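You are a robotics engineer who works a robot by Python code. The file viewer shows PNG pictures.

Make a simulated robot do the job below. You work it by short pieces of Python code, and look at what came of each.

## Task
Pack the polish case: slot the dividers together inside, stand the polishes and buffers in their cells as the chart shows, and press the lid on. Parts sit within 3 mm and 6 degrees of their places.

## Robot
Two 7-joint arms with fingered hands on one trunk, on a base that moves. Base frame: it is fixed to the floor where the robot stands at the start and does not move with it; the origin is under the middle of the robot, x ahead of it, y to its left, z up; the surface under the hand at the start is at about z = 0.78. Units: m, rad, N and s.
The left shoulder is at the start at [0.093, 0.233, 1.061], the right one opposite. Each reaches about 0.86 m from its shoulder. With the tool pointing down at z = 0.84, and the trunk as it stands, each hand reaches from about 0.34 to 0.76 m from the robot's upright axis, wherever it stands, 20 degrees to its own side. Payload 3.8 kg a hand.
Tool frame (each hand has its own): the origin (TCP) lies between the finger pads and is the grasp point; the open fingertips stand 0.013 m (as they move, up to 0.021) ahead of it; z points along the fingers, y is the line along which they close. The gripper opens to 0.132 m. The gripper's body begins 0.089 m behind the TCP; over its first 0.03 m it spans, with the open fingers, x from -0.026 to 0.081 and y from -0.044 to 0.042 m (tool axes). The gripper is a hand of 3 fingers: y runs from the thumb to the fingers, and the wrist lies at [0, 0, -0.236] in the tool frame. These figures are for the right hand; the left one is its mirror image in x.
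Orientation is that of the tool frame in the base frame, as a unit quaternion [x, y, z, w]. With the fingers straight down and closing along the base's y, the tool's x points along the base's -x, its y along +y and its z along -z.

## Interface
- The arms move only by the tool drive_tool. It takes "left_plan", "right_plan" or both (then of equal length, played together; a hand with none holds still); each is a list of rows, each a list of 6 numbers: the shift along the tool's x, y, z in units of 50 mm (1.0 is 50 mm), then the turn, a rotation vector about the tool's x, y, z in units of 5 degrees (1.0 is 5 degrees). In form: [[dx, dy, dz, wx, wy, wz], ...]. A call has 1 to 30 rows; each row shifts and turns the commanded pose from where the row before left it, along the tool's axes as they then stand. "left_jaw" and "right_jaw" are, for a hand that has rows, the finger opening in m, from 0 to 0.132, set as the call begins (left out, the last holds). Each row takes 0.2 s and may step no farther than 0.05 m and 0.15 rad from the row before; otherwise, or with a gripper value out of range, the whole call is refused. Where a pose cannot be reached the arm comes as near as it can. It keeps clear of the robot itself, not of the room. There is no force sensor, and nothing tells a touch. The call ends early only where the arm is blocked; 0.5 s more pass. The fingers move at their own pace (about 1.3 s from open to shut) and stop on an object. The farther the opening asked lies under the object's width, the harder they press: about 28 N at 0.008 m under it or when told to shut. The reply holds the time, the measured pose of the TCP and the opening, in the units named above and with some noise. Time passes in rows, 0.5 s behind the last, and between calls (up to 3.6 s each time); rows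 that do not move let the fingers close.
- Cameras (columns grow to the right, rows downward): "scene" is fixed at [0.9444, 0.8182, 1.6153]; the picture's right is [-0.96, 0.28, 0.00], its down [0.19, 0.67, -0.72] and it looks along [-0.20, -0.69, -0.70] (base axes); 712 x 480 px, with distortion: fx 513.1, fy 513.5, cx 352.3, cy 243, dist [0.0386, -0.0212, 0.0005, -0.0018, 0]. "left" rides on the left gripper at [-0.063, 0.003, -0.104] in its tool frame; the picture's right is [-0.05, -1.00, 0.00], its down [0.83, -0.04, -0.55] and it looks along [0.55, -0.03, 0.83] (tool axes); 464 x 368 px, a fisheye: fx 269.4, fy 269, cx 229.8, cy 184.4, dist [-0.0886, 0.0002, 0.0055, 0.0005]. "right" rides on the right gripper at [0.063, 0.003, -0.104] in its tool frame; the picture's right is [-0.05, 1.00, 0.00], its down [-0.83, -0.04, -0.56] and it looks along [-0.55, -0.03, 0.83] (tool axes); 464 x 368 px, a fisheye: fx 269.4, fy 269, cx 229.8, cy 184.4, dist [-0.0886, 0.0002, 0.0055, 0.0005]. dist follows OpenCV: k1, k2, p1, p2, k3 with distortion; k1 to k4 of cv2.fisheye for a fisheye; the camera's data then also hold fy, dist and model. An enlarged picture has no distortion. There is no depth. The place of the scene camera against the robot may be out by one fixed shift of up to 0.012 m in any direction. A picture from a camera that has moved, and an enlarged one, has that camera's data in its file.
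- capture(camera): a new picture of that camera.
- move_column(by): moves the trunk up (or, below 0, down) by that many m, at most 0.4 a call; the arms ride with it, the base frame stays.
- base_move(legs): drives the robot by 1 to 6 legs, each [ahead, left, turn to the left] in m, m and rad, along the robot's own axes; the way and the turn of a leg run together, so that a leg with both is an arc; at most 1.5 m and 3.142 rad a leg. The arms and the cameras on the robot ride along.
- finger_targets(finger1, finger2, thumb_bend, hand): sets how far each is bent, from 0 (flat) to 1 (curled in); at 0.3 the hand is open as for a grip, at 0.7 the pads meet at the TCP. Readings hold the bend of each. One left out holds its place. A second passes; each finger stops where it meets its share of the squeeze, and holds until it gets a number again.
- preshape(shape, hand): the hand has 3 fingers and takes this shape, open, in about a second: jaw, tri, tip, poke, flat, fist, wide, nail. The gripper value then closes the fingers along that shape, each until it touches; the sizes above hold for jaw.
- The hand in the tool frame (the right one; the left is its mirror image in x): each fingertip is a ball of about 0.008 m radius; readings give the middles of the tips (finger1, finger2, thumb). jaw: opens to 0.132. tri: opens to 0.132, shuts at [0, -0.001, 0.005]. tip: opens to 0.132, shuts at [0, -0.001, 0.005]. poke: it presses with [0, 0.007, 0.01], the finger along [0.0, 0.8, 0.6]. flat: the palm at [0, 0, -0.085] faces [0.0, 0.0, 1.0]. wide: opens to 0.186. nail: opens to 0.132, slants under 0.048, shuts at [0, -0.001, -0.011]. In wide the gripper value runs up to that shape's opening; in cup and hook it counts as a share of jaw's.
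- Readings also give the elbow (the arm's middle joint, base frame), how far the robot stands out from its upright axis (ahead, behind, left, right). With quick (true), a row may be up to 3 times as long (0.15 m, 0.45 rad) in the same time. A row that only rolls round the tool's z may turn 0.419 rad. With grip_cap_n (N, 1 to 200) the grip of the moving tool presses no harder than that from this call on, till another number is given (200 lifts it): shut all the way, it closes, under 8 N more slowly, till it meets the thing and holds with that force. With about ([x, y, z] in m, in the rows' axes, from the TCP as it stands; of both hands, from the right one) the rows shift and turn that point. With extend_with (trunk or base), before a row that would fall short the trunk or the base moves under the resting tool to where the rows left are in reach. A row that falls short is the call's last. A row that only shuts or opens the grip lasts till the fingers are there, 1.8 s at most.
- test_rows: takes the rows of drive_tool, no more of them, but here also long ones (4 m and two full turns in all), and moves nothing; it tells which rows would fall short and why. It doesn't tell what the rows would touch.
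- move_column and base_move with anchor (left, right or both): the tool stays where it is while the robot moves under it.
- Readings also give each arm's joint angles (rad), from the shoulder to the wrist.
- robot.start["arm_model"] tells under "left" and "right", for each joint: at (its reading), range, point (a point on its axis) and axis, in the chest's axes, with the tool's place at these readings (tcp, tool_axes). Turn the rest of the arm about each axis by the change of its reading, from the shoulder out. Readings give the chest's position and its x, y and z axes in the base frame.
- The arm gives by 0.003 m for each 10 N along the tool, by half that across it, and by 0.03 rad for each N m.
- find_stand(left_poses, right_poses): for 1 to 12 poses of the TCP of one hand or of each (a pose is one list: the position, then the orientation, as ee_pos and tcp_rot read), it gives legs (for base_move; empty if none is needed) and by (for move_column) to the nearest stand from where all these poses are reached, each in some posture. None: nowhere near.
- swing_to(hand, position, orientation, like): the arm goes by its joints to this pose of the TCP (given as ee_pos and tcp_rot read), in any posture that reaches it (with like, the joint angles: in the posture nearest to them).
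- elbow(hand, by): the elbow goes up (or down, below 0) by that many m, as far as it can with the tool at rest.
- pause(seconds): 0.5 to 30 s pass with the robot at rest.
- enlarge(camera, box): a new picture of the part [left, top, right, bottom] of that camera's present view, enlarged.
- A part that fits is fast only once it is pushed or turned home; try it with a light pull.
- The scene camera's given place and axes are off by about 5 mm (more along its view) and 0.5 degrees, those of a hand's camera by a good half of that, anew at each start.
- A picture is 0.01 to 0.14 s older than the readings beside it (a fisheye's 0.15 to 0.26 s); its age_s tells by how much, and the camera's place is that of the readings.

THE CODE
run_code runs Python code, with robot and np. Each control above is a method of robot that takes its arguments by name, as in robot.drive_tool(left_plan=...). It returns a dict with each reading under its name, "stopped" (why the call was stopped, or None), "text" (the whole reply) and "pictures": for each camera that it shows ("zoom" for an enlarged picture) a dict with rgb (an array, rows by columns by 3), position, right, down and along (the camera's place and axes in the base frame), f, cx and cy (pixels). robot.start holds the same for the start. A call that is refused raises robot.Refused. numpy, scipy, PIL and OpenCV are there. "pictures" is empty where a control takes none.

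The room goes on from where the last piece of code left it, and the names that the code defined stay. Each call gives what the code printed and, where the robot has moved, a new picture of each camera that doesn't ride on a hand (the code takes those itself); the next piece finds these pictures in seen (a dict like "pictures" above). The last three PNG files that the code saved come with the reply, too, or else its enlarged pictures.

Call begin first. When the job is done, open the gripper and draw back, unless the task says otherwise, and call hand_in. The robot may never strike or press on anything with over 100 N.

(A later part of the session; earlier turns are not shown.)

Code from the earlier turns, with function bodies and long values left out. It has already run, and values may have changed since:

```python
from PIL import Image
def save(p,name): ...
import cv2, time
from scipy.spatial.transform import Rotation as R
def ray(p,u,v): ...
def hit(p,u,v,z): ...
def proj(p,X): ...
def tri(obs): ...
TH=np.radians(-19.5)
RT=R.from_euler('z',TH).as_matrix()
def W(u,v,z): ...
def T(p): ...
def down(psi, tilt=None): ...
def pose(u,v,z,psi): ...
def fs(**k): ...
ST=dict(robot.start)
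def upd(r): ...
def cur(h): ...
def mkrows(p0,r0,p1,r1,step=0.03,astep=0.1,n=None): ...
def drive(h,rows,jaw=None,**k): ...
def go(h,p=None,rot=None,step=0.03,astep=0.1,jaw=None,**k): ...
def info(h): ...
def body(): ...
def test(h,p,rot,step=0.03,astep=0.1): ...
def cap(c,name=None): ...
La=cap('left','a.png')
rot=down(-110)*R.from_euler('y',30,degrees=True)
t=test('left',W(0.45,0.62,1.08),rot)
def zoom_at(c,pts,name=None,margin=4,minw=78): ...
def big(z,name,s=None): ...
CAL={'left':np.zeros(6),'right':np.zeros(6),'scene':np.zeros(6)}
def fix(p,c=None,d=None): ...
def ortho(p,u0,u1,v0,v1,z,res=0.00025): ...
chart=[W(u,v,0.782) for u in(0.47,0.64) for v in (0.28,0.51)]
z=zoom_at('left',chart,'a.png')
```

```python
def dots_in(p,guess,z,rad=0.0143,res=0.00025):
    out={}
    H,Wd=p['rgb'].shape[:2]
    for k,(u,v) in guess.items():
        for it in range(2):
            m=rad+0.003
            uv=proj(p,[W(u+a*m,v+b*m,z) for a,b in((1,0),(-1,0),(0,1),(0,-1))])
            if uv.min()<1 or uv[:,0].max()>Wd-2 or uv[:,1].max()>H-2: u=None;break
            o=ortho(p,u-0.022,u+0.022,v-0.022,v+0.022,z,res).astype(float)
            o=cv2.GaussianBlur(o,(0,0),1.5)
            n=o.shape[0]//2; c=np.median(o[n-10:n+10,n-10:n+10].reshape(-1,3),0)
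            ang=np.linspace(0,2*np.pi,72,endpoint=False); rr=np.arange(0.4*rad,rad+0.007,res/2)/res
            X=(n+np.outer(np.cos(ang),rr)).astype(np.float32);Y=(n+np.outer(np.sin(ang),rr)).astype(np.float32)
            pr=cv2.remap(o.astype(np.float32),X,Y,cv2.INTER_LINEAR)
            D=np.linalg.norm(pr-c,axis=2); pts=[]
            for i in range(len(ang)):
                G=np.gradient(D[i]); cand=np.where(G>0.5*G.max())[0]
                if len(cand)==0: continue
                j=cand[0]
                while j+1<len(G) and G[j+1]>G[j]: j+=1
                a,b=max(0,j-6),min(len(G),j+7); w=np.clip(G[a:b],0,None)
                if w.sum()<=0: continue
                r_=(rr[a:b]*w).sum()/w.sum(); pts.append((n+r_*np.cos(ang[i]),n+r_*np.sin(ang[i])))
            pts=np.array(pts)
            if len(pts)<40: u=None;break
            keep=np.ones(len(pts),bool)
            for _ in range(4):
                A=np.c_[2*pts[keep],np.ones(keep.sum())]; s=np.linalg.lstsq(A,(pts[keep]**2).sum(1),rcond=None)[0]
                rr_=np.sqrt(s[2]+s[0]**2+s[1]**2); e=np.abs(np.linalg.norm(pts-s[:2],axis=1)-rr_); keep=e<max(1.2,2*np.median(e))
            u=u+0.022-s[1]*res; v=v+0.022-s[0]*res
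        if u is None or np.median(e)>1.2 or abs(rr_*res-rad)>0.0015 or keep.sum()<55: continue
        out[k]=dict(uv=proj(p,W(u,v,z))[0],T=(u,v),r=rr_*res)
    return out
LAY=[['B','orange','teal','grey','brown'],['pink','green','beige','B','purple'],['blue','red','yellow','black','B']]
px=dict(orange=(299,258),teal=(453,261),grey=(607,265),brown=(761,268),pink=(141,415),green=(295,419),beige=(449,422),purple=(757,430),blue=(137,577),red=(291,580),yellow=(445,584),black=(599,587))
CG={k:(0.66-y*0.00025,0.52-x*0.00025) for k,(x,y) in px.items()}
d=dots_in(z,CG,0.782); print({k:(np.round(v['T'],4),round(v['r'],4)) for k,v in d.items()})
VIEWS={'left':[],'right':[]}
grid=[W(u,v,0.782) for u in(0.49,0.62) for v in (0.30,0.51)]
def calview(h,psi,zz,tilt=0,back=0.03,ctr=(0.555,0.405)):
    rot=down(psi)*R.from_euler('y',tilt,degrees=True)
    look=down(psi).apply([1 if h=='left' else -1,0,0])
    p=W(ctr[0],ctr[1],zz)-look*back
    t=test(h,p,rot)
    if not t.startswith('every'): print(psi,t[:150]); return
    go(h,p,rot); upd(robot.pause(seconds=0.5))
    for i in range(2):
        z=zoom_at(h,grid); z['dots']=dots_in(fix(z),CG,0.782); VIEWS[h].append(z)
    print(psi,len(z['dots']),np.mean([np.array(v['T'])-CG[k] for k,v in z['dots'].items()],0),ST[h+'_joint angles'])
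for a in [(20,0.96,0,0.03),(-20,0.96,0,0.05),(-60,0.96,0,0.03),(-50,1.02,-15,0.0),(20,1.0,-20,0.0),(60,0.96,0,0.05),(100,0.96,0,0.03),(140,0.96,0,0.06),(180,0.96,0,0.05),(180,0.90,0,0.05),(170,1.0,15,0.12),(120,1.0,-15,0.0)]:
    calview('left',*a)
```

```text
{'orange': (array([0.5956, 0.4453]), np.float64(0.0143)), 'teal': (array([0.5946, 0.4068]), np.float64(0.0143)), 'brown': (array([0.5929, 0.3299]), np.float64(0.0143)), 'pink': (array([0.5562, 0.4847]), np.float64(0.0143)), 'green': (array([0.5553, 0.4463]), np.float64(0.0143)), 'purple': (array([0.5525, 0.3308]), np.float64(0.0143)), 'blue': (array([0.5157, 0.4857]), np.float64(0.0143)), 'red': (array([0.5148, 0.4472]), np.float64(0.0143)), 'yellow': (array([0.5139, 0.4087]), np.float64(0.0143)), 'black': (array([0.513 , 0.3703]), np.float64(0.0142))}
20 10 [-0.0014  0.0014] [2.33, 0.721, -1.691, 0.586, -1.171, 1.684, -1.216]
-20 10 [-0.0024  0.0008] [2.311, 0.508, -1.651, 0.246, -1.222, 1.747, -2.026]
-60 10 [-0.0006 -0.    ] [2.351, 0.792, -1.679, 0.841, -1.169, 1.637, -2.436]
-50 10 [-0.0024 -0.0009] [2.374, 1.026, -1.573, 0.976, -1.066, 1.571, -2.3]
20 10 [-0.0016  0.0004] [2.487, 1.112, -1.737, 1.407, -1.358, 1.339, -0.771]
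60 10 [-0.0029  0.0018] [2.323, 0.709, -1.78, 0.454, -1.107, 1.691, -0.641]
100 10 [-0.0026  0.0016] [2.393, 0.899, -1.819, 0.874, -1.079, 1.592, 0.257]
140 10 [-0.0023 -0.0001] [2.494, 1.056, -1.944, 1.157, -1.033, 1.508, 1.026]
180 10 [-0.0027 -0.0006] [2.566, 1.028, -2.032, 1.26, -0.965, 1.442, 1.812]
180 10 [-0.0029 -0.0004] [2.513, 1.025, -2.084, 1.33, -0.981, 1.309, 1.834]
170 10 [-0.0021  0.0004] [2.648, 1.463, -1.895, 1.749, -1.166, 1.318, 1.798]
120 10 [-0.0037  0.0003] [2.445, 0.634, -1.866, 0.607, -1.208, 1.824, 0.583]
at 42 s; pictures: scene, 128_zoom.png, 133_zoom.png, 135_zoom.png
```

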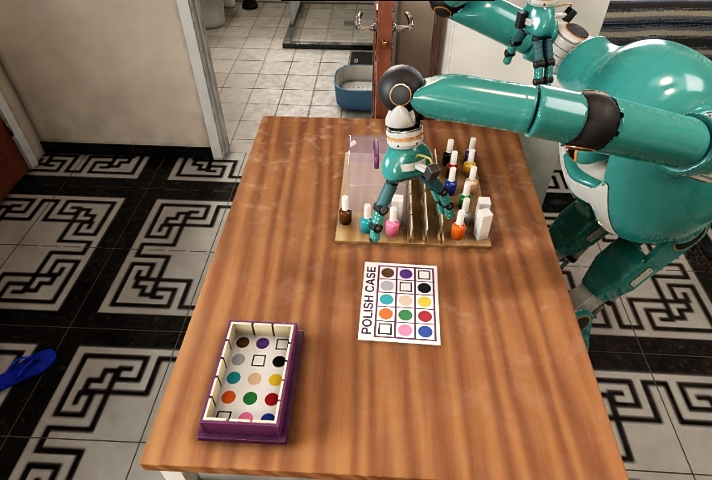

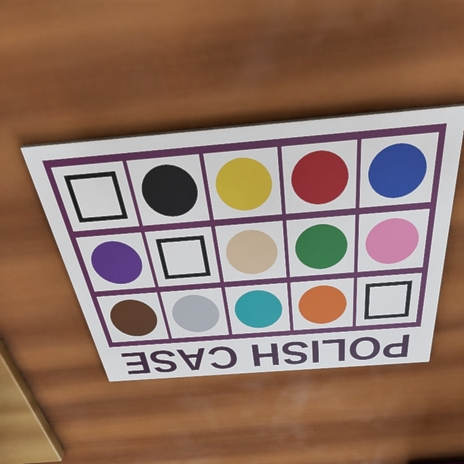

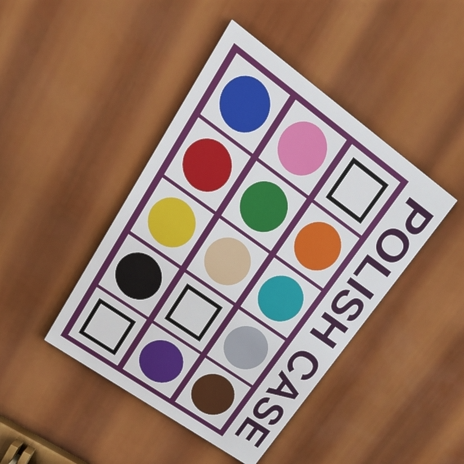

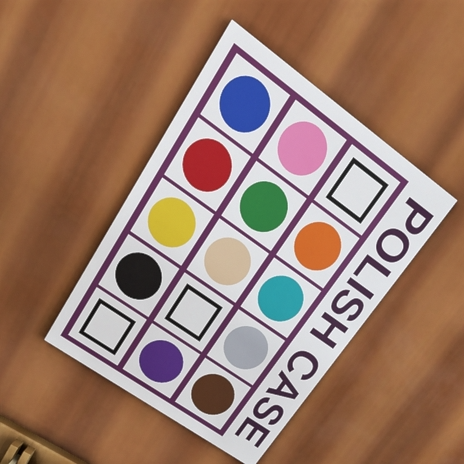

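```python
from scipy.optimize import least_squares
IDX={k:(1-i,2-j) for i,row in enumerate(LAY) for j,k in enumerate(row) if k!='B'}
def gridpt(g,k):
    i,j=IDX[k] if isinstance(k,str) else k
    c,s=np.cos(g[3]),np.sin(g[3]); a,b=i*g[4],j*g[5]
    return W(g[0]+c*a-s*b,g[1]+s*a+c*b,g[2])
def calres(x,views,g=None):
    g=x[6:12] if g is None else g; res=[]
    for z in views:
        q=fix(z,d=x[:6]); ks=list(z['dots'])
        if not ks: continue
        X=np.array([gridpt(g,k) for k in ks]); uv=np.array([z['dots'][k]['uv'] for k in ks])
        dep=(X-q['position'])@q['along']
        res.append(((proj(q,X)-uv)*dep[:,None]/z['f']).ravel())
    return np.concatenate(res)*1000
s=least_squares(calres,np.r_[np.zeros(6),0.553,0.408,0.782,-0.02,0.04,0.0385],args=(VIEWS['left'],),x_scale=0.001)
print(s.x[:3]*1000,np.degrees(s.x[3:6]),s.x[6:],np.std(s.fun))
print(np.sqrt(np.diag(np.linalg.inv(s.jac.T@s.jac)))*np.std(s.fun)*1000*3)
for z in VIEWS['left']:
    e=calres(s.x,[z]).reshape(-1,2); print(e.mean(0),e.std(0))
CAL['left']=s.x[:6].copy(); GCH=s.x[6:].copy()
```

```text
[3.4957 2.5847 7.5509] [ 0.5198 -0.7006  0.416 ] [ 0.5521  0.408   0.7844 -0.0354  0.0391  0.0374] 0.4711636017102003
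[0.9359 0.9986 1.9289 3.0138 3.748  6.7833 0.1026 0.0959 0.6829 7.4761 0.2962 0.2666]
[-0.0762  0.1841] [0.1117 0.1035]
[-0.0757  0.1838] [0.1119 0.1033]
[-0.065  -0.5966] [0.1454 0.1658]
[-0.0651 -0.5969] [0.145  0.1653]
[0.605  0.0266] [0.0867 0.2126]
[0.6055 0.0271] [0.087 0.213]
[-0.8222  0.057 ] [0.1106 0.1427]
[-0.8221  0.057 ] [0.1098 0.1421]
[-0.2244  0.1203] [0.1185 0.228 ]
[-0.225  0.12 ] [0.1211 0.2278]
[0.7226 0.5576] [0.1496 0.139 ]
[0.7232 0.5575] [0.1495 0.1391]
[-0.9376  0.2168] [0.076  0.1002]
[-0.937   0.2178] [0.0768 0.1002]
[-0.1474 -0.5595] [0.1175 0.2103]
[-0.1471 -0.5602] [0.1173 0.2111]
[ 0.4069 -0.1279] [0.2072 0.0753]
[ 0.4078 -0.1274] [0.2068 0.0761]
[-0.1419  0.2714] [0.1668 0.1805]
[-0.1414  0.2703] [0.1671 0.1799]
[-0.2043  0.0256] [0.2395 0.0413]
[-0.2038  0.0247] [0.2393 0.0414]
[ 0.8823 -0.1747] [0.1711 0.2424]
[ 0.883  -0.1742] [0.1718 0.2423]
at 42 s; pictures: none, as the robot has not moved
```

```python
A=[]
for i in range(14):
    upd(robot.pause(seconds=0.5))
    z=zoom_at('left',grid); d=dots_in(fix(z),CG,GCH[2])
    M=np.array([z['right'],z['down'],z['along']]).T
    if i==0: M0=M
    rv=R.from_matrix(M@M0.T).as_rotvec()
    ray0=[(d[k]['uv']-[z['cx'],z['cy']])/z['f'] for k in('green','red')]
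    A.append(np.r_[np.array(ST['left_ee_pos'])*1000,z['position']*1000,rv*1000,ray0[0]*1000])
A=np.array(A); print(np.round(A-A.mean(0),2)); print(A.std(0))
save(robot.capture(camera='scene')['pictures']['scene'],'a.png')
```

```text
[[-0.   -0.07  0.09  0.   -0.01  0.09 -0.02 -0.07 -0.14 -0.1  -0.09]
 [-0.    0.03  0.09  0.    0.09  0.09 -0.04 -0.04  0.08 -0.07  0.13]
 [-0.    0.03 -0.01  0.    0.09 -0.01  0.01  0.02  0.06  0.01  0.15]
 [-0.    0.03 -0.01  0.   -0.01 -0.01  0.01  0.02  0.02  0.03  0.03]
 [-0.   -0.07 -0.01  0.   -0.01 -0.01  0.01  0.   -0.03  0.03 -0.05]
 [-0.   -0.07 -0.01  0.   -0.01 -0.01  0.01  0.   -0.03  0.03 -0.05]
 [-0.    0.03 -0.01  0.   -0.01 -0.01 -0.04  0.01  0.02 -0.01 -0.02]
 [-0.    0.03 -0.01  0.   -0.01 -0.01  0.01  0.   -0.03 -0.01 -0.03]
 [-0.   -0.07 -0.01  0.   -0.01 -0.01  0.01  0.   -0.03 -0.   -0.04]
 [-0.    0.03 -0.01  0.   -0.01 -0.01  0.01  0.02  0.02  0.   -0.01]
 [-0.    0.03 -0.01  0.   -0.01 -0.01  0.01  0.02  0.02  0.02 -0.02]
 [-0.    0.03 -0.01  0.   -0.01 -0.01  0.01  0.02  0.02  0.02  0.  ]
 [-0.    0.03 -0.01  0.   -0.01 -0.01  0.01  0.02  0.02  0.02 -0.01]
 [-0.    0.03 -0.01  0.   -0.01 -0.01  0.01  0.02  0.02  0.02  0.  ]]
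[0.     0.0452 0.035  0.     0.035  0.035  0.0175 0.0256 0.0497 0.0374 0.0633]
at 49 s; pictures: scene, a.png
```

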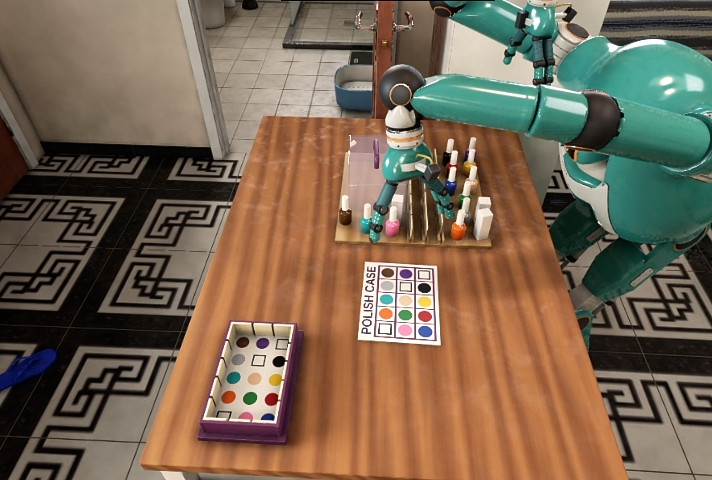

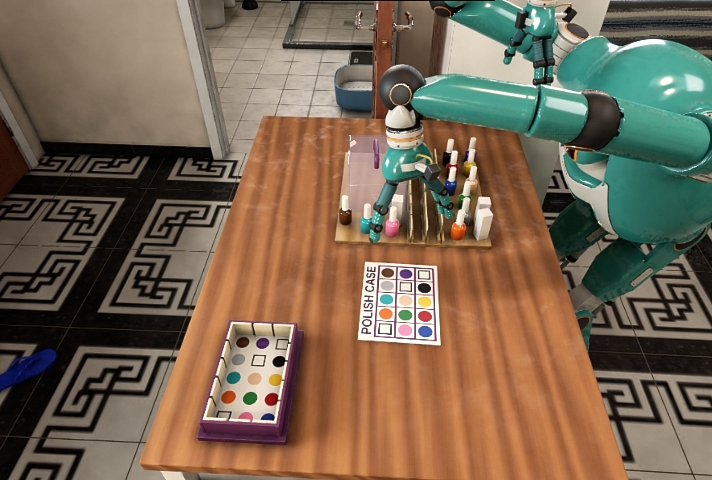

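```python
z['dots']=d
print(calres(s.x,[z]).reshape(-1,2).mean(0), calres(s.x,[VIEWS['left'][-1]]).reshape(-1,2).mean(0), z['position']-VIEWS['left'][-1]['position'])
def calres2(x,views,per=None):
    g=x[6:12]; res=[]
    for n,z in enumerate(views):
        q=fix(z,d=x[:6]); ks=list(z['dots'])
        if per is not None: q=fix(q,d=per[n])
        q['f']=z['f']*(1+x[12]); q['cx']=z['cx']+x[13]*1000; q['cy']=z['cy']+x[14]*1000
        X=np.array([gridpt(g,k) for k in ks]); uv=np.array([z['dots'][k]['uv'] for k in ks])
        dep=(X-q['position'])@q['along']
        res.append(((proj(q,X)-uv)*dep[:,None]/z['f']).ravel())
    return np.concatenate(res)*1000
VV=VIEWS['left'][::2]
s2=least_squares(calres2,np.r_[s.x,0,0,0],args=(VV,),x_scale=0.001); print(s2.x*1000,np.std(s2.fun))
def f3(x,VV):
    per=x[15:].reshape(-1,6)
    return np.r_[calres2(x[:15],VV,per)/0.03,(per/np.array([.0005]*3+[.002]*3)).ravel(),x[12]/0.01,x[13:15]/0.001]
s3=least_squares(f3,np.r_[s.x,0,0,0,np.zeros(6*len(VV))],args=(VV,),x_scale=0.001); print(s3.x[:15]*1000,np.std(s3.fun[:240])*0.03)
print(np.sqrt(np.diag(np.linalg.inv(s3.jac.T@s3.jac)))[:15]*1000)
print(np.round(s3.x[15:].reshape(-1,6)*1000,2)); print([z['f'] for z in VV])
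```

```text
[ 0.9885 -0.1546] [ 0.883  -0.1742] [ 0.     -0.0001  0.    ]
[  2.0987   2.336    8.2804   8.2372 -12.2846   4.5709 552.0677 407.9514 784.4031 -31.6606  39.174   37.3835  -3.7507  -2.7513  -0.0694] 0.4638191753665832
[  0.3394   1.0321   5.24     3.2255  -1.5069   4.2053 552.0812 407.701  783.7253 -28.4692  39.5165  37.6773   0.0523  -0.3347  -0.076 ] 0.02740902089982956
[0.3774 0.6814 1.5981 1.1383 1.8588 2.8274 0.1781 0.1678 1.1611 3.2827 0.1907 0.1821 1.7071 0.1453 0.5049]
[[ 0.15  0.03  0.12 -1.12  0.64  0.57]
 [-0.08 -0.45 -0.68  0.72  1.54 -2.08]
 [ 0.82  0.84 -0.87  2.31  0.27  0.53]
 [-0.56  0.31  0.17  1.83 -1.55  0.57]
 [-0.66 -0.04 -0.57 -0.75  0.86  1.48]
 [ 0.62  0.46  0.12 -0.79  1.23 -0.43]
 [-0.39  0.4   0.23 -0.62 -1.33  0.82]
 [-0.2  -0.42 -0.81 -0.4  -0.29 -1.15]
 [ 0.47 -0.41  0.87 -0.15 -0.72 -1.31]
 [-0.2   0.26 -0.1  -0.39  0.68  0.7 ]
 [-0.61 -0.47  0.49  0.15 -0.84  0.  ]
 [ 0.63 -0.52  1.03 -0.79 -0.48  0.29]]
[441.1, 487.7, 440.9, 556.8, 546.2, 490.9, 495.5, 466.3, 546.9, 446.1, 632.2, 532.2]
at 49 s; pictures: none, as the robot has not moved
```

```python
CAL['left']=s3.x[:6].copy(); GCH=s3.x[6:12].copy()
_fix=fix
def fix(p,c=None,d=None):
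    q=_fix(p,c,d)
    if 'model' not in p and not p.get('fixed'): q['cx']=p['cx']-0.3; q['cy']=p['cy']-0.2; q['fixed']=True
    return q
def base():
    x,y,h=ST['robot x, y, heading']; t=T([x,y,0]); return t[0],t[1],np.degrees(h-TH)
def walk(pts,**k):
    u,v,h=base(); legs=[]
    for (u2,v2,h2) in pts:
        dh=np.radians(h2-h); d=np.array([u2-u,v2-v]); a=np.radians(h)+dh/2
        # chord of an arc: direction turned by half of the turn
        c,s_=np.cos(a),np.sin(a); loc=np.array([c*d[0]+s_*d[1],-s_*d[0]+c*d[1]])
        if abs(dh)>1e-3: loc*= (dh/2)/np.sin(dh/2)
        legs.append([float(loc[0]),float(loc[1]),float(dh)]); u,v,h=u2,v2,h2
    r=upd(robot.base_move(legs=legs,**k)); print('base',np.round(base(),3),'t',ST['t']); return r
go('left',W(0.33,0.33,1.02),down(110)); info('left')
t0=time.time()
r=walk([(-0.08,0,0),(-0.08,0.55,0)]); print(time.time()-t0); print(r['text'])
```

```text
left T [0.3299 0.3298 1.0197] yaw 109.74 z [ 0.0017  0.0036 -1.    ] gap 0.1318 q [2.688, 1.428, -1.696, 2.021, -1.007, 1.613, 1.107]
STOPPED: stopped in leg 1: the robot was blocked (the scanner: something stands in an arm's way); the commanded pose is now the measured one
base [-0.024 -0.004 12.854] t 54.5
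6.143188238143921
t: 54.5
left_ee_pos: [0.4147, 0.1592, 1.0185]
left_tcp_rot: [-0.667, 0.745, 0.0, 0.001]
left_finger_gap: 0.1318
left_shape: jaw
left_bend: [0.3, 0.3, 0.3]
left_fingertips: [[-0.0119, 0.0748, 0.004], [0.0118, 0.0745, 0.0043], [-0.0004, -0.0749, 0.0039]]
left_joint angles: [2.688, 1.428, -1.696, 2.019, -1.005, 1.616, 1.105]
left_elbow: [0.2868, 0.4278, 1.2279]
right_ee_pos: [0.2483, -0.1287, 1.0881]
right_tcp_rot: [0.056, 0.998, 0.001, 0.0]
right_finger_gap: 0.1319
right_shape: jaw
right_bend: [0.3, 0.3, 0.3]
right_fingertips: [[0.011, 0.0745, 0.005], [-0.0122, 0.074, 0.0049], [0.0001, -0.0754, 0.0038]]
right_joint angles: [2.29, 0.956, -0.66, 2.133, 2.335, -2.007, 0.407]
right_elbow: [0.3034, -0.3821, 1.1794]
trunk travel left (down, up): [-0.351, 0.13]
robot x, y, heading: [-0.0243, 0.0042, -0.116]
stands out: [0.506, 0.28, 0.525, 0.424]
chest position: [0.0205, 0.0, 1.0496]
chest axes: [[0.8692, -0.0994, -0.4844], [0.1136, 0.9935, 0.0], [0.4812, -0.055, 0.8749]]
stopped in leg 1: the robot was blocked (the scanner: something stands in an arm's way); the commanded pose is now the measured one
at 55 s; pictures: scene
```

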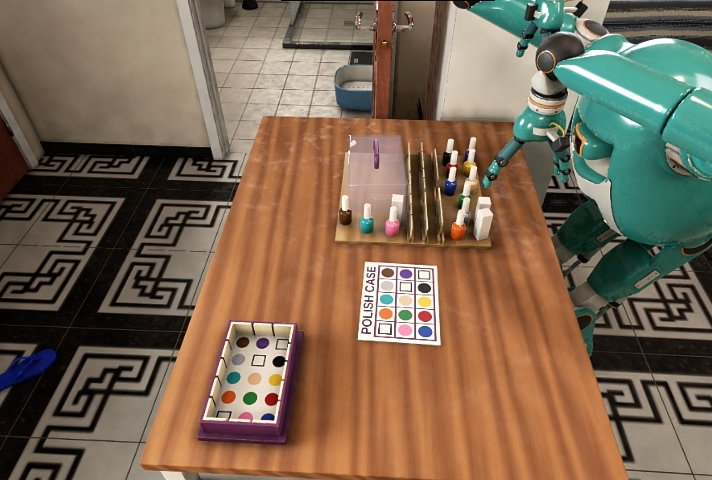

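```python
Rw=cap('right','a.png')
r=walk([(-0.08,0.3,12.85),(-0.08,0.58,0)]); body(); info('left'); info('right')
```

```text
base [-0.08   0.573 -0.038] t 60.5
{'t': 60.5, 'robot x, y, heading': [0.1161, 0.567, -0.341], 'stands out': [0.506, 0.28, 0.524, 0.424], 'chest position': [0.1593, 0.552, 1.0495], 'chest axes': [[0.8248, -0.2915, -0.4844], [0.3335, 0.9427, 0.0006], [0.4565, -0.162, 0.8749]], 'trunk travel left (down, up)': [-0.351, 0.13]}
left T [0.3392 0.775  1.0185] yaw 90.28 z [ 0.0012  0.0016 -1.    ] gap 0.1318 q [2.688, 1.428, -1.696, 2.019, -1.005, 1.616, 1.105]
right T [0.2054 0.4716 1.0878] yaw 0.05 z [-0.0003  0.002  -1.    ] gap 0.1319 q [2.29, 0.956, -0.66, 2.133, 2.335, -2.007, 0.407]
at 61 s; pictures: scene, a.png
```

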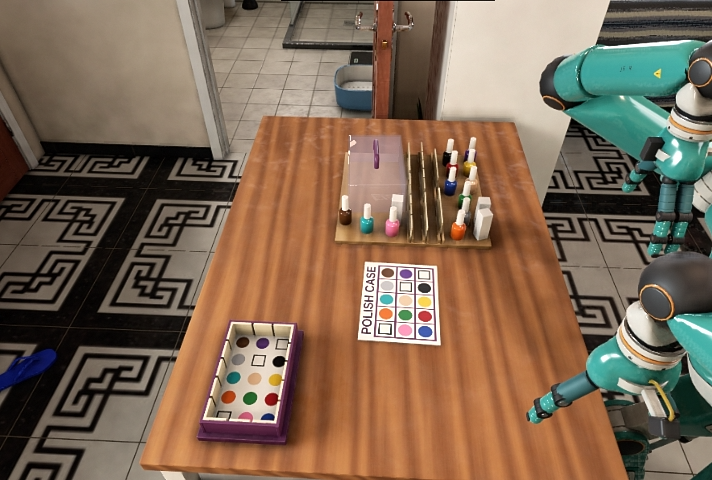

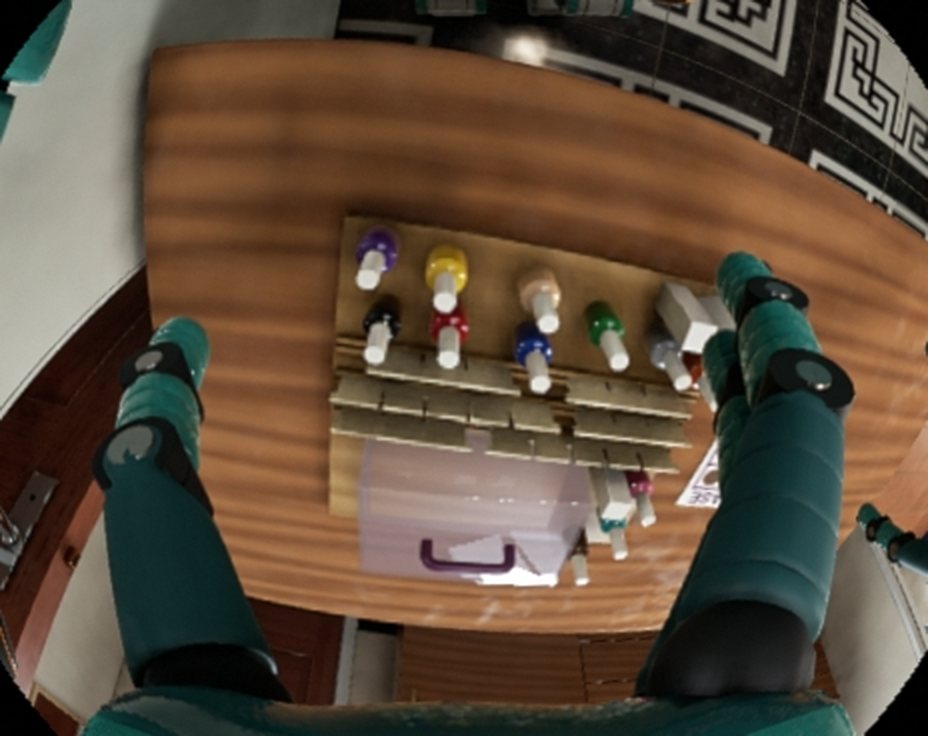

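```python
r=walk([(-0.02,0.58,0)])
for a in [(0,0.98,0,0.05),(0,0.92,0,0.05),(10,1.0,-15,0.12),(40,0.96,0,0.05),(80,0.96,0,0.03),(120,0.96,0,0.02),(100,1.0,15,0.0),(50,1.0,15,0.0),(-10,1.0,20,0.0),(-40,0.96,0,0.05),(-80,0.96,0,0.04),(-120,0.96,0,0.02),(-150,0.96,0,0.0),(-100,1.0,15,0.0)]:
    calview('right',*a)
VV=VIEWS['right'][::2]
def f3(x,VV):
    per=x[15:].reshape(-1,6)
    return np.r_[calres2(x[:15],VV,per)/0.03,(per/np.array([.0005]*3+[.0012]*3)).ravel(),x[12]/0.0001,x[13:15]/0.00001]
s4=least_squares(f3,np.r_[np.zeros(6),GCH,0,0,0,np.zeros(6*len(VV))],args=(VV,),x_scale=0.001); print(s4.x[:15]*1000,np.std(s4.fun[:200])*0.03)
print(np.sqrt(np.diag(np.linalg.inv(s4.jac.T@s4.jac)))[:15]*1000)
print(np.round(s4.x[15:].reshape(-1,6)*1000,2)); print(GCH*1000)
cap('right','a.png')
```

```text
base [-0.023  0.583  0.306] t 62.0
0 10 [-0.0036  0.0011] [2.147, 1.145, -1.171, 1.642, 1.824, -1.806, -0.543]
0 10 [-0.0015 -0.0002] [2.037, 1.164, -1.208, 1.73, 1.756, -1.688, -0.525]
10 10 [-0.0014 -0.0015] [2.159, 1.447, -1.07, 2.149, 1.801, -1.663, -0.497]
40 10 [-0.0019  0.0001] [2.096, 1.213, -1.173, 1.639, 1.798, -1.778, -1.33]
80 10 [-0.0026  0.0001] [2.07, 1.112, -1.138, 1.475, 1.723, -1.822, -2.101]
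120 10 [-0.0027  0.0003] [2.051, 1.045, -1.107, 1.393, 1.679, -1.834, -2.829]
100 10 [-0.0025  0.0004] [2.379, 0.953, -1.487, 1.382, 1.747, -1.855, -2.403]
50 10 [-0.0021 -0.0004] [2.44, 0.866, -1.688, 1.121, 1.993, -1.881, -1.712]
-10 10 [-0.0034 -0.0012] [2.417, 0.846, -1.772, 0.867, 2.281, -1.918, -0.86]
-40 10 [-0.0026 -0.001 ] [2.562, 1.068, -1.864, 1.609, 2.091, -1.415, 0.058]
-80 10 [-0.0045 -0.0004] [2.594, 0.969, -1.967, 1.442, 2.169, -1.393, 0.648]
-120 10 [-0.0037  0.0006] [2.613, 0.962, -2.059, 1.368, 2.225, -1.372, 1.239]
-150 10 [-0.0012  0.0016] [2.62, 1.028, -2.056, 1.436, 2.19, -1.374, 1.768]
-100 10 [-0.0018  0.001 ] [2.545, 1.208, -1.843, 1.466, 2.232, -1.358, 0.853]
[  1.3528   0.0477   2.0616  -0.7224  -2.8612   2.6957 551.767  407.7978 784.2335 -30.8211  38.9511  37.1348   0.0176  -0.0027  -0.0009] 0.02981440463629231
[0.2796 0.5884 1.536  0.4143 1.3547 2.085  0.1624 0.1556 0.982  2.4338 0.1886 0.1797 0.0982 0.01   0.01  ]
[[-0.87  0.93 -0.47 -1.25 -2.25 -0.61]
 [-0.46 -0.57 -0.46 -0.42 -0.31  1.32]
 [ 0.79 -0.46  1.13  0.31  1.64 -1.06]
 [ 0.04  0.1  -1.21  0.49 -0.72 -0.96]
 [-0.26  0.26 -0.85  0.88 -1.15 -1.05]
 [-0.56 -0.12 -0.13  1.17  0.01 -0.54]
 [-0.22  0.03  0.06  2.9  -0.09 -1.46]
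 [ 0.26 -0.19  0.15  0.82 -0.87  1.52]
 [ 0.79 -0.04  0.39 -0.55  0.42  0.35]
 [ 0.16 -0.35 -0.29 -0.4  -0.    0.66]
 [ 1.04  0.08  0.26  0.53  1.17  0.48]
 [ 0.05 -0.67  0.58 -0.9   1.72  1.67]
 [-0.14  0.86  0.52 -1.94  0.89  0.97]
 [-0.61  0.15  0.29 -1.64 -0.47 -1.29]]
[552.0812 407.701  783.7253 -28.4692  39.5165  37.6773]
at 95 s; pictures: scene, a.png
```

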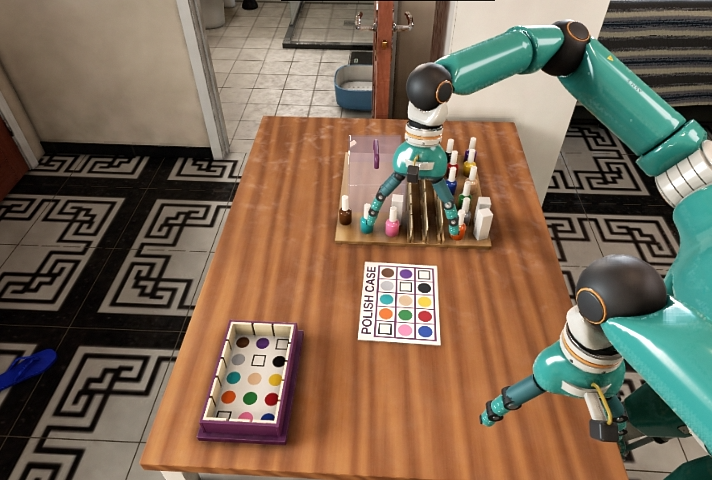

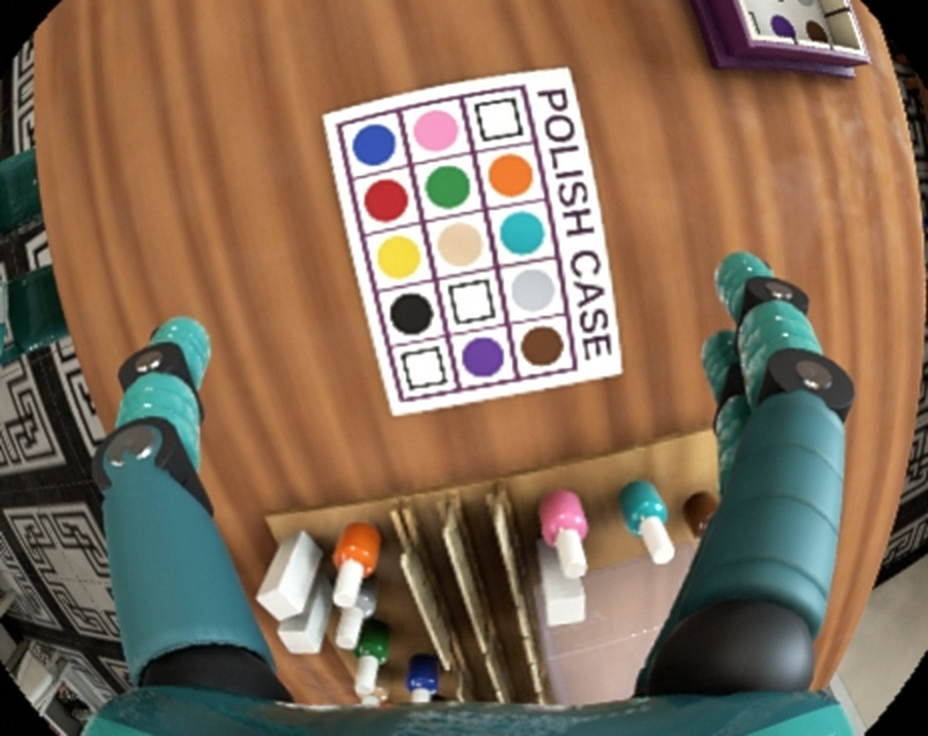

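```python
def vres(z,d,per,g):
    q=fix(fix(z,d=d),d=per); ks=list(z['dots'])
    X=np.array([gridpt(g,k) for k in ks]); uv=np.array([z['dots'][k]['uv'] for k in ks])
    dep=(X-q['position'])@q['along']
    return ((proj(q,X)-uv)*dep[:,None]/z['f']).ravel()*1000
from scipy.sparse import lil_matrix
def joint(views,g0):
    # views: (z, grid index)
    ng=len(g0); n0=12+6*ng
    def f(x):
        out=[]
        for n,(z,gi) in enumerate(views):
            d=x[:6] if z['cam']=='left' else x[6:12]; per=x[n0+6*n:n0+6*n+6]
            out+= [vres(z,d,per,x[12+6*gi:18+6*gi])/0.04, per/np.array([.0005]*3+[.0012]*3)]
        out.append(x[:12]/np.array(([.002,.002,.004]+[.004]*3)*2))
        return np.concatenate(out)
    s=least_squares(f,np.r_[CAL['left'],CAL['right'],np.concatenate(g0),np.zeros(6*len(views))],x_scale=0.001,loss='soft_l1',f_scale=2,max_nfev=12)
    sd=np.sqrt(np.diag(np.linalg.inv(s.jac.T@s.jac)))
    print(np.round(s.x[:n0].reshape(-1,6)*1000,2)); print(np.round(sd[:n0].reshape(-1,6)*1000,2)); print('per rms',np.round(s.x[n0:].reshape(-1,6).std(0)*1000,2))
    return s.x
ALLV=[(z,0) for h in VIEWS for z in VIEWS[h][::2]]
x=joint(ALLV,[GCH]); CAL['left']=x[:6].copy(); CAL['right']=x[6:12].copy(); GCH=x[12:18].copy()
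def rel(a,l,z,psi):
    u,v,h=base(); c,s_=np.cos(np.radians(h)),np.sin(np.radians(h))
    return W(u+c*a-s_*l,v+s_*a+c*l,z),down(h+psi)
go('right',*rel(0.40,-0.2,1.02,-30)); info('right')
r=walk([(-0.1,0.58,0),(-0.1,1.1,0)])
r=walk([(0.3,1.12,-45),(0.8,1.12,-90)]); body()
```

```text
[[  0.34   0.76   6.13   3.29  -1.54   4.09]
 [  0.49   0.65  -0.65  -0.21  -0.01   0.47]
 [551.87 408.06 783.86 -28.09  39.37  37.53]]
[[0.3  0.47 1.06 0.59 1.17 1.63]
 [0.29 0.46 1.08 0.54 1.14 1.63]
 [0.14 0.13 0.77 1.89 0.13 0.13]]
per rms [0.69 0.49 0.25 0.16 0.22 0.07]
right T [0.3783 0.3843 1.0186] yaw -29.27 z [ 0.0065  0.0055 -1.    ] gap 0.1319 q [2.649, 1.45, -1.599, 2.089, 2.149, -1.635, 0.119]
base [-0.1    1.101 -0.382] t 103.5
base [  0.798   1.114 -90.336] t 110.3
{'t': 110.3, 'robot x, y, heading': [1.1236, 0.7835, -1.917], 'stands out': [0.506, 0.28, 0.524, 0.529], 'chest position': [1.1079, 0.7395, 1.0498], 'chest axes': [[-0.2981, -0.8213, -0.4864], [0.9399, -0.3415, 0.0004], [-0.1665, -0.457, 0.8737]], 'trunk travel left (down, up)': [-0.349, 0.132]}
at 110 s; pictures: scene
```

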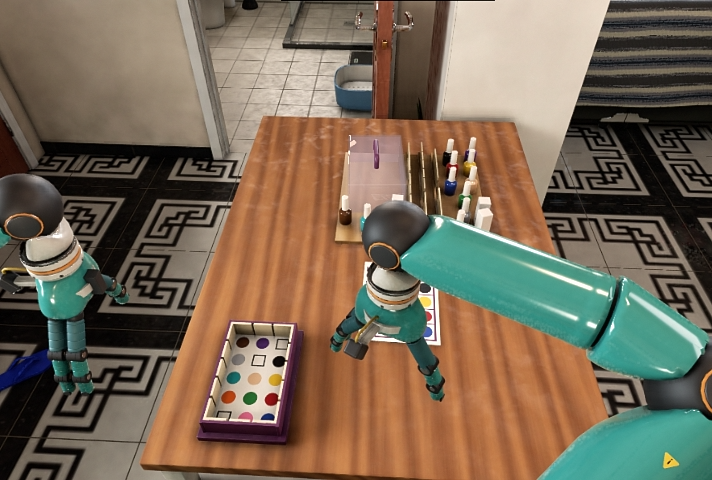

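```python
r=walk([(0.82,1.05,-90)])
go('right',W(0.82,0.65,0.97),down(-90)); info('right'); upd(robot.pause(seconds=0.5))
casebox=[W(u,v,zz) for u in(0.75,0.89) for v in (0.49,0.72) for zz in (0.79,0.83)]
z=zoom_at('right',casebox,'a.png'); big(ortho(fix(z),0.73,0.91,0.47,0.73,0.79),'b.png'); big(ortho(fix(z),0.73,0.91,0.47,0.73,0.83),'c.png')
```

```text
base [  0.819   1.05  -90.336] t 111.9
right T [0.8201 0.6512 0.97  ] yaw -89.88 z [-0.0077  0.003  -1.    ] gap 0.1319 q [2.571, 0.843, -1.541, 1.89, 2.096, -1.449, -0.042]
at 114 s; pictures: scene, a.png, b.png, c.png
```

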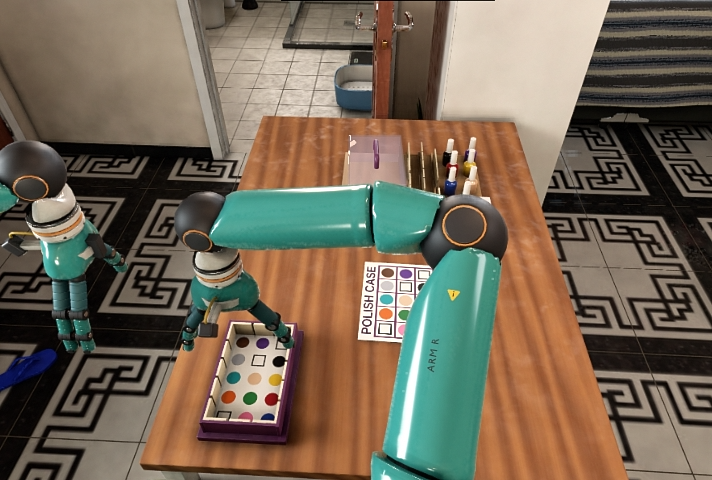

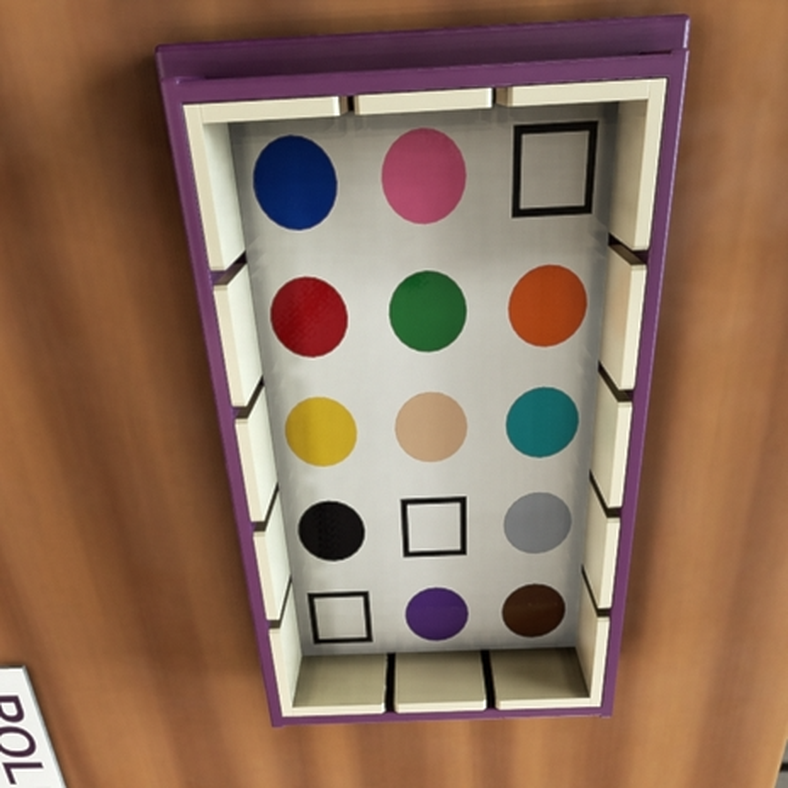

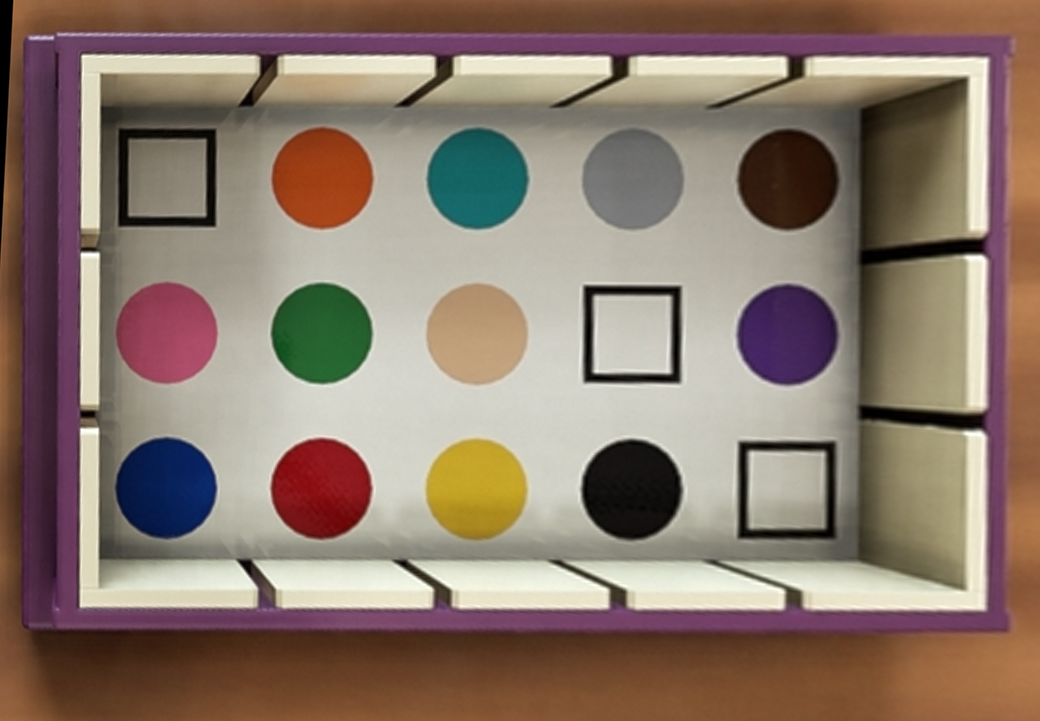

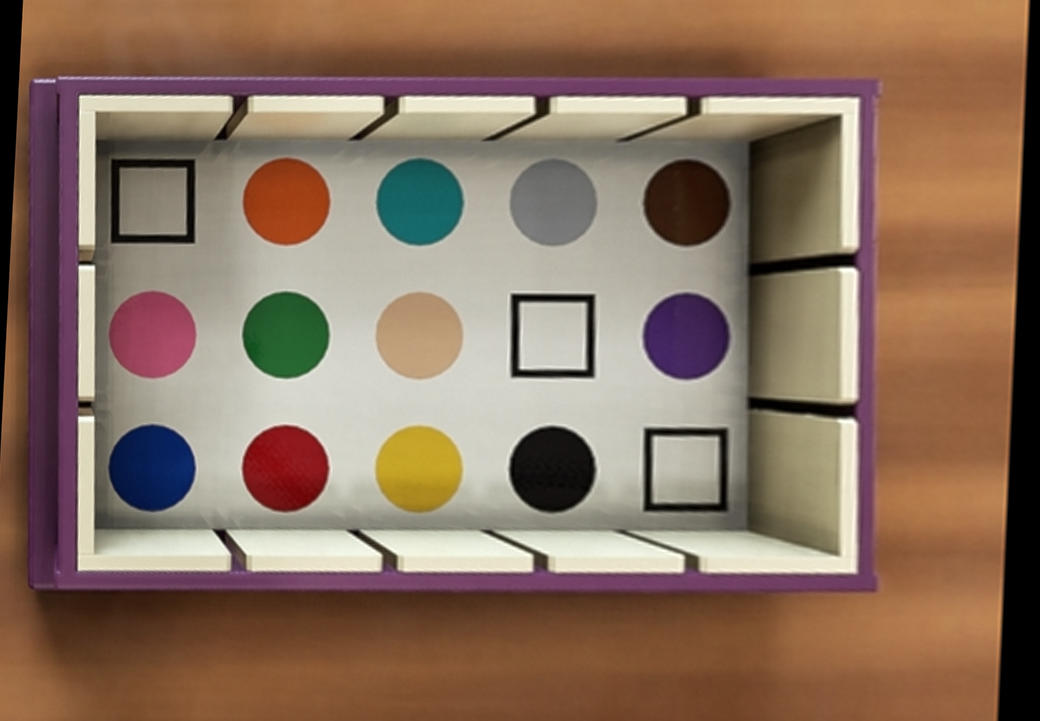

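```python
GC=np.array([0.8267,0.6107,0.79,0.0,0.0388,0.0388])
def case_dots(z,g=None,rad=0.0125):
    g=GC if g is None else g
    return dots_in(fix(z),{k:tuple(T(gridpt(g,k))[:2]) for k in IDX},g[2],rad=rad)
CV=[]
def caseview(h,psi,zz,back=0.03,tilt=0,dv=0,du=0,name=None):
    rot=down(psi)*R.from_euler('y',tilt,degrees=True)
    look=down(psi).apply([1 if h=='left' else -1,0,0])
    p=W(0.827+du,0.61+dv,zz)-look*back
    t=test(h,p,rot)
    if not t.startswith('every'): print(psi,t[:150]); return
    go(h,p,rot); upd(robot.pause(seconds=0.5))
    z=zoom_at(h,casebox,name); z['dots']=case_dots(z); CV.append(z)
    print(len(CV)-1,h,psi,len(z['dots']),np.mean([np.array(v['T'])-T(gridpt(GC,k))[:2] for k,v in z['dots'].items()],0),np.mean([v['r'] for v in z['dots'].values()]).round(5),ST[h+'_joint angles'])
for a in [(-90,0.97,0.04),(-90,0.92,0.03),(-45,0.95,0.02),(0,0.93,0.02),(0,1.0,0.0,10),(30,0.96,0.0),(-130,0.95,0.02),(-180,0.93,0.02),(-180,1.0,0.0,10),(-220,0.96,0),(-250,0.96,0.02),(-200,1.03,-0.02,15)]:
    caseview('right',*a)
go('right',*rel(0.40,-0.25,1.02,-30))
for a in [(0,0.93,0.02),(0,1.0,0,-10),(-45,0.96,0.02),(-90,0.96,0.03),(-90,0.92,0.03),(-140,0.96,0.01),(-180,0.93,0.02),(-120,1.02,-0.02,-15),(-20,1.02,0.02),(45,0.96,0.02),(80,0.96,0.04)]:
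    caseview('left',*a)
go('left',*rel(0.40,0.25,1.02,90))
```

```text
0 right -90 11 [-0.0015  0.0011] 0.0126 [2.571, 0.829, -1.536, 1.881, 2.087, -1.438, -0.035]
1 right -90 12 [-0.001   0.0015] 0.01268 [2.503, 0.805, -1.597, 1.909, 2.002, -1.353, -0.016]
2 right -45 12 [0.001  0.0009] 0.01261 [2.429, 0.846, -1.452, 1.847, 1.986, -1.508, -0.855]
3 right 0 11 [0.0029 0.0023] 0.01272 [2.34, 0.843, -1.401, 1.833, 1.906, -1.546, -1.646]
4 right 0 12 [0.0019 0.0035] 0.01263 [2.491, 0.679, -1.391, 1.587, 2.007, -1.791, -1.688]
5 right 30 9 [0.001  0.0039] 0.01264 [2.311, 0.775, -1.292, 1.756, 1.902, -1.642, -2.152]
6 right -130 10 [-0.0018  0.0017] 0.01262 [2.606, 0.766, -1.669, 1.789, 2.11, -1.356, 0.572]
7 right -180 8 [-0.0017  0.0035] 0.01268 [2.676, 0.71, -1.833, 1.742, 2.175, -1.23, 1.36]
8 right -180 12 [-0.      0.0019] 0.01258 [2.66, 0.922, -1.662, 1.787, 2.206, -1.295, 1.321]
9 right -220 10 [-0.0016  0.0042] 0.01263 [2.648, 0.796, -1.73, 1.751, 2.159, -1.346, 2.058]
10 right -250 11 [-0.0003  0.0051] 0.01267 [2.681, 0.752, -1.803, 1.665, 2.197, -1.326, 2.506]
11 right -200 11 [0.0001 0.0024] 0.01258 [2.608, 1.061, -1.504, 1.915, 2.108, -1.319, 1.742]
12 left 0 10 [-0.0027  0.0024] 0.01275 [2.52, 0.89, -1.66, 1.864, -1.114, 1.365, 1.41]
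13 left 0 12 [-0.0016  0.0019] 0.01263 [2.649, 0.726, -1.628, 1.627, -1.0, 1.635, 1.377]
14 left -45 10 [0.0009 0.0046] 0.01265 [2.449, 0.874, -1.499, 1.766, -1.14, 1.513, 0.609]
15 left -90 12 [0.0008 0.0054] 0.01271 [2.388, 0.812, -1.412, 1.681, -1.199, 1.587, -0.18]
16 left -90 11 [0.0017 0.006 ] 0.01273 [2.339, 0.81, -1.459, 1.728, -1.241, 1.511, -0.159]
17 left -140 10 [0.0025 0.0053] 0.01269 [2.335, 0.792, -1.323, 1.742, -1.227, 1.634, -0.963]
18 left -180 10 [0.0045 0.0022] 0.01272 [2.264, 0.752, -1.302, 1.78, -1.299, 1.609, -1.595]
19 left -120 11 [0.001 0.004] 0.01262 [2.438, 0.979, -1.232, 2.016, -1.276, 1.55, -0.466]
20 left -20 8 [0.0002 0.0042] 0.01262 [2.574, 0.89, -1.497, 1.698, -1.023, 1.602, 0.998]
21 left 45 10 [-0.001   0.0016] 0.01267 [2.667, 0.887, -1.733, 1.866, -0.99, 1.347, 2.173]
22 left 80 12 [0.0007 0.0001] 0.01268 [2.768, 0.86, -1.82, 1.932, -0.934, 1.255, 2.819]
at 179 s; pictures: scene, 403_zoom.png, 408_zoom.png, 413_zoom.png
```

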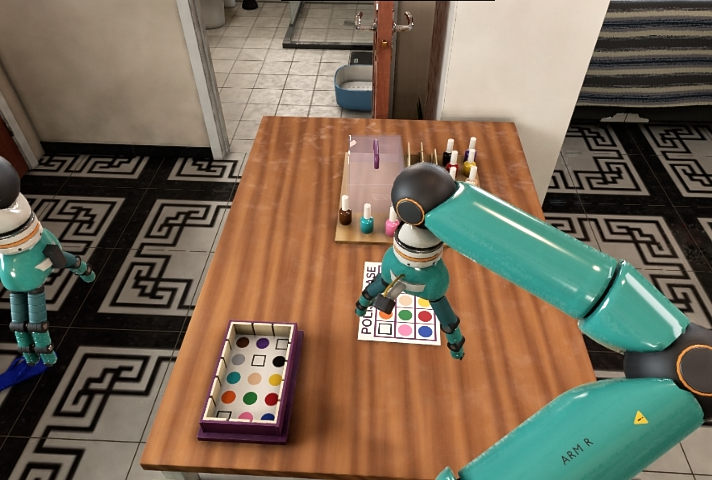

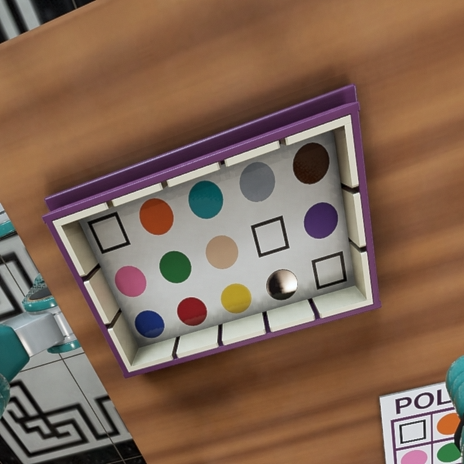

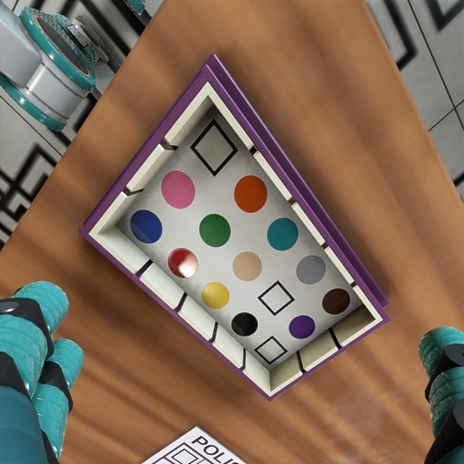

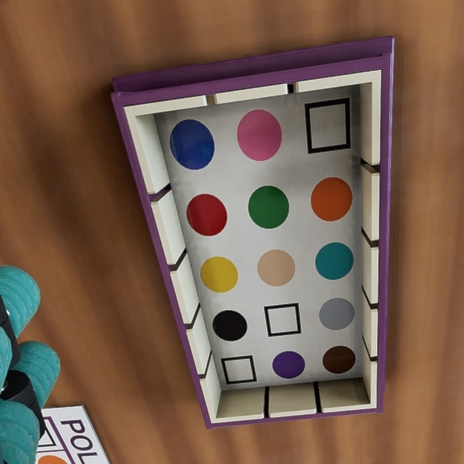

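```python
def joint(views,g0):
    ng=len(g0); n0=12+6*ng
    x=np.r_[CAL['left'],CAL['right'],np.concatenate(g0),np.zeros(6*len(views))]
    sp=np.array([.0005]*3+[.0012]*3); sc=np.array(([.002,.002,.004]+[.004]*3)*2)
    for it in range(6):
        Js=[];rs=[];es=[]
        for n,(z,gi) in enumerate(views):
            idx=np.r_[np.arange(6)+(0 if z['cam']=='left' else 6),n0+6*n+np.arange(6),12+6*gi+np.arange(6)]
            f=lambda y:vres(z,y[:6],y[6:12],y[12:])/0.05
            y=x[idx]; r0=f(y); J=np.zeros((len(r0),len(x)))
            for k in range(18):
                y2=y.copy(); y2[k]+=1e-6; J[:,idx[k]]=(f(y2)-r0)/1e-6
            w=np.ones(len(r0)) if it<2 else np.repeat(1/np.sqrt(1+(np.linalg.norm(r0.reshape(-1,2),axis=1)/2)**2),2)
            Js.append(J*w[:,None]); rs.append(r0*w); es.append(r0*0.05)
        pw=np.r_[1/sc,np.zeros(6*ng),np.tile(1/sp,len(views))]
        J=np.vstack(Js+[np.diag(pw)]); r=np.concatenate(rs+[pw*x])
        x=x-np.linalg.lstsq(J,r,rcond=None)[0]
    sd=np.sqrt(np.diag(np.linalg.inv(J.T@J)))
    print(np.round(x[:n0].reshape(-1,6)*1000,2)); print(np.round(sd[:n0].reshape(-1,6)*1000,2)); print('per rms',np.round(x[n0:].reshape(-1,6).std(0)*1000,2),'res',np.median(np.abs(np.concatenate(es))))
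    return x
ALLV=[(z,0) for h in VIEWS for z in VIEWS[h][::2]]+[(z,1) for z in CV]
x=joint(ALLV,[GCH,GC]); CAL['left']=x[:6].copy(); CAL['right']=x[6:12].copy(); GCH=x[12:18].copy(); GC=x[18:24].copy()
PER=x[24:].reshape(-1,6); print(np.round(PER[-23:]*1000,1))
CVF=[fix(fix(z),d=p) for z,p in zip(CV,PER[-23:])]
ims=[ortho(CVF[i],0.75,0.905,0.50,0.73,0.832) for i in (1,3,7,22)]
big(np.vstack([np.hstack(ims[:2]),np.hstack(ims[2:])]),'a.png',0.8)
```

```text
[[  0.35   0.82   5.36   3.98  -0.71   2.77]
 [  1.     0.86  -1.43  -0.19  -1.05  -0.46]
 [551.96 407.99 783.51 -26.93  39.51  37.67]
 [827.29 613.42 796.28  -3.92  38.02  37.97]]
[[0.21 0.38 0.76 0.42 0.98 1.42]
 [0.2  0.38 0.77 0.41 0.96 1.43]
 [0.12 0.12 0.67 1.66 0.09 0.08]
 [0.12 0.12 0.76 1.68 0.1  0.1 ]]
per rms [0.56 0.45 0.51 0.79 0.96 0.95] res 0.02579432541684026
[[ 1.2  0.5 -0.5 -0.5  2.2  0.7]
 [ 1.   0.8  0.5 -0.6  1.3  0.8]
 [ 0.5  0.3 -0.5 -0.6  0.9  0.1]
 [ 0.2 -0.2  0.5 -0.1  0.9 -2.2]
 [-0.4 -0.5  0.7  0.1 -1.1 -0.9]
 [-0.5  0.2  0.8 -0.9 -1.2 -0.2]
 [ 0.6 -0.2 -0.6 -0.2  0.7  2.2]
 [ 0.3 -0.1  0.2  0.4  0.3  1. ]
 [-0.8  0.5 -0.7 -0.2 -0.7 -0.2]
 [-0.5 -0.4 -0.3  1.5 -0.5  0.3]
 [-0.2 -0.3  0.4  1.  -0.6  0.1]
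 [-0.5 -0.   0.5  0.4 -0.4 -0.1]
 [-0.5 -0.4 -0.6  1.2  0.6 -0.8]
 [-0.7 -0.4 -0.4  1.3 -0.7  0. ]
 [ 1.1  1.1  0.3 -0.7  0.8  1.7]
 [ 0.3  0.1 -0.1  0.4 -0.8  0.8]
 [ 1.   0.1 -0.7  1.   0.4 -0.7]
 [-0.3 -0.6 -0.2  1.4 -1.4 -0. ]
 [ 0.5 -1.  -0.6  1.   0.3  0.2]
 [ 0.  -0.4  0.3  1.  -0.8 -0.1]
 [ 0.6  0.7  0.5 -1.   1.5  0. ]
 [ 0.   0.1  0.1 -0.7  1.4 -1.3]
 [-0.5 -0.1 -0.  -0.5  0.1 -0.8]]
at 179 s; pictures: a.png
```

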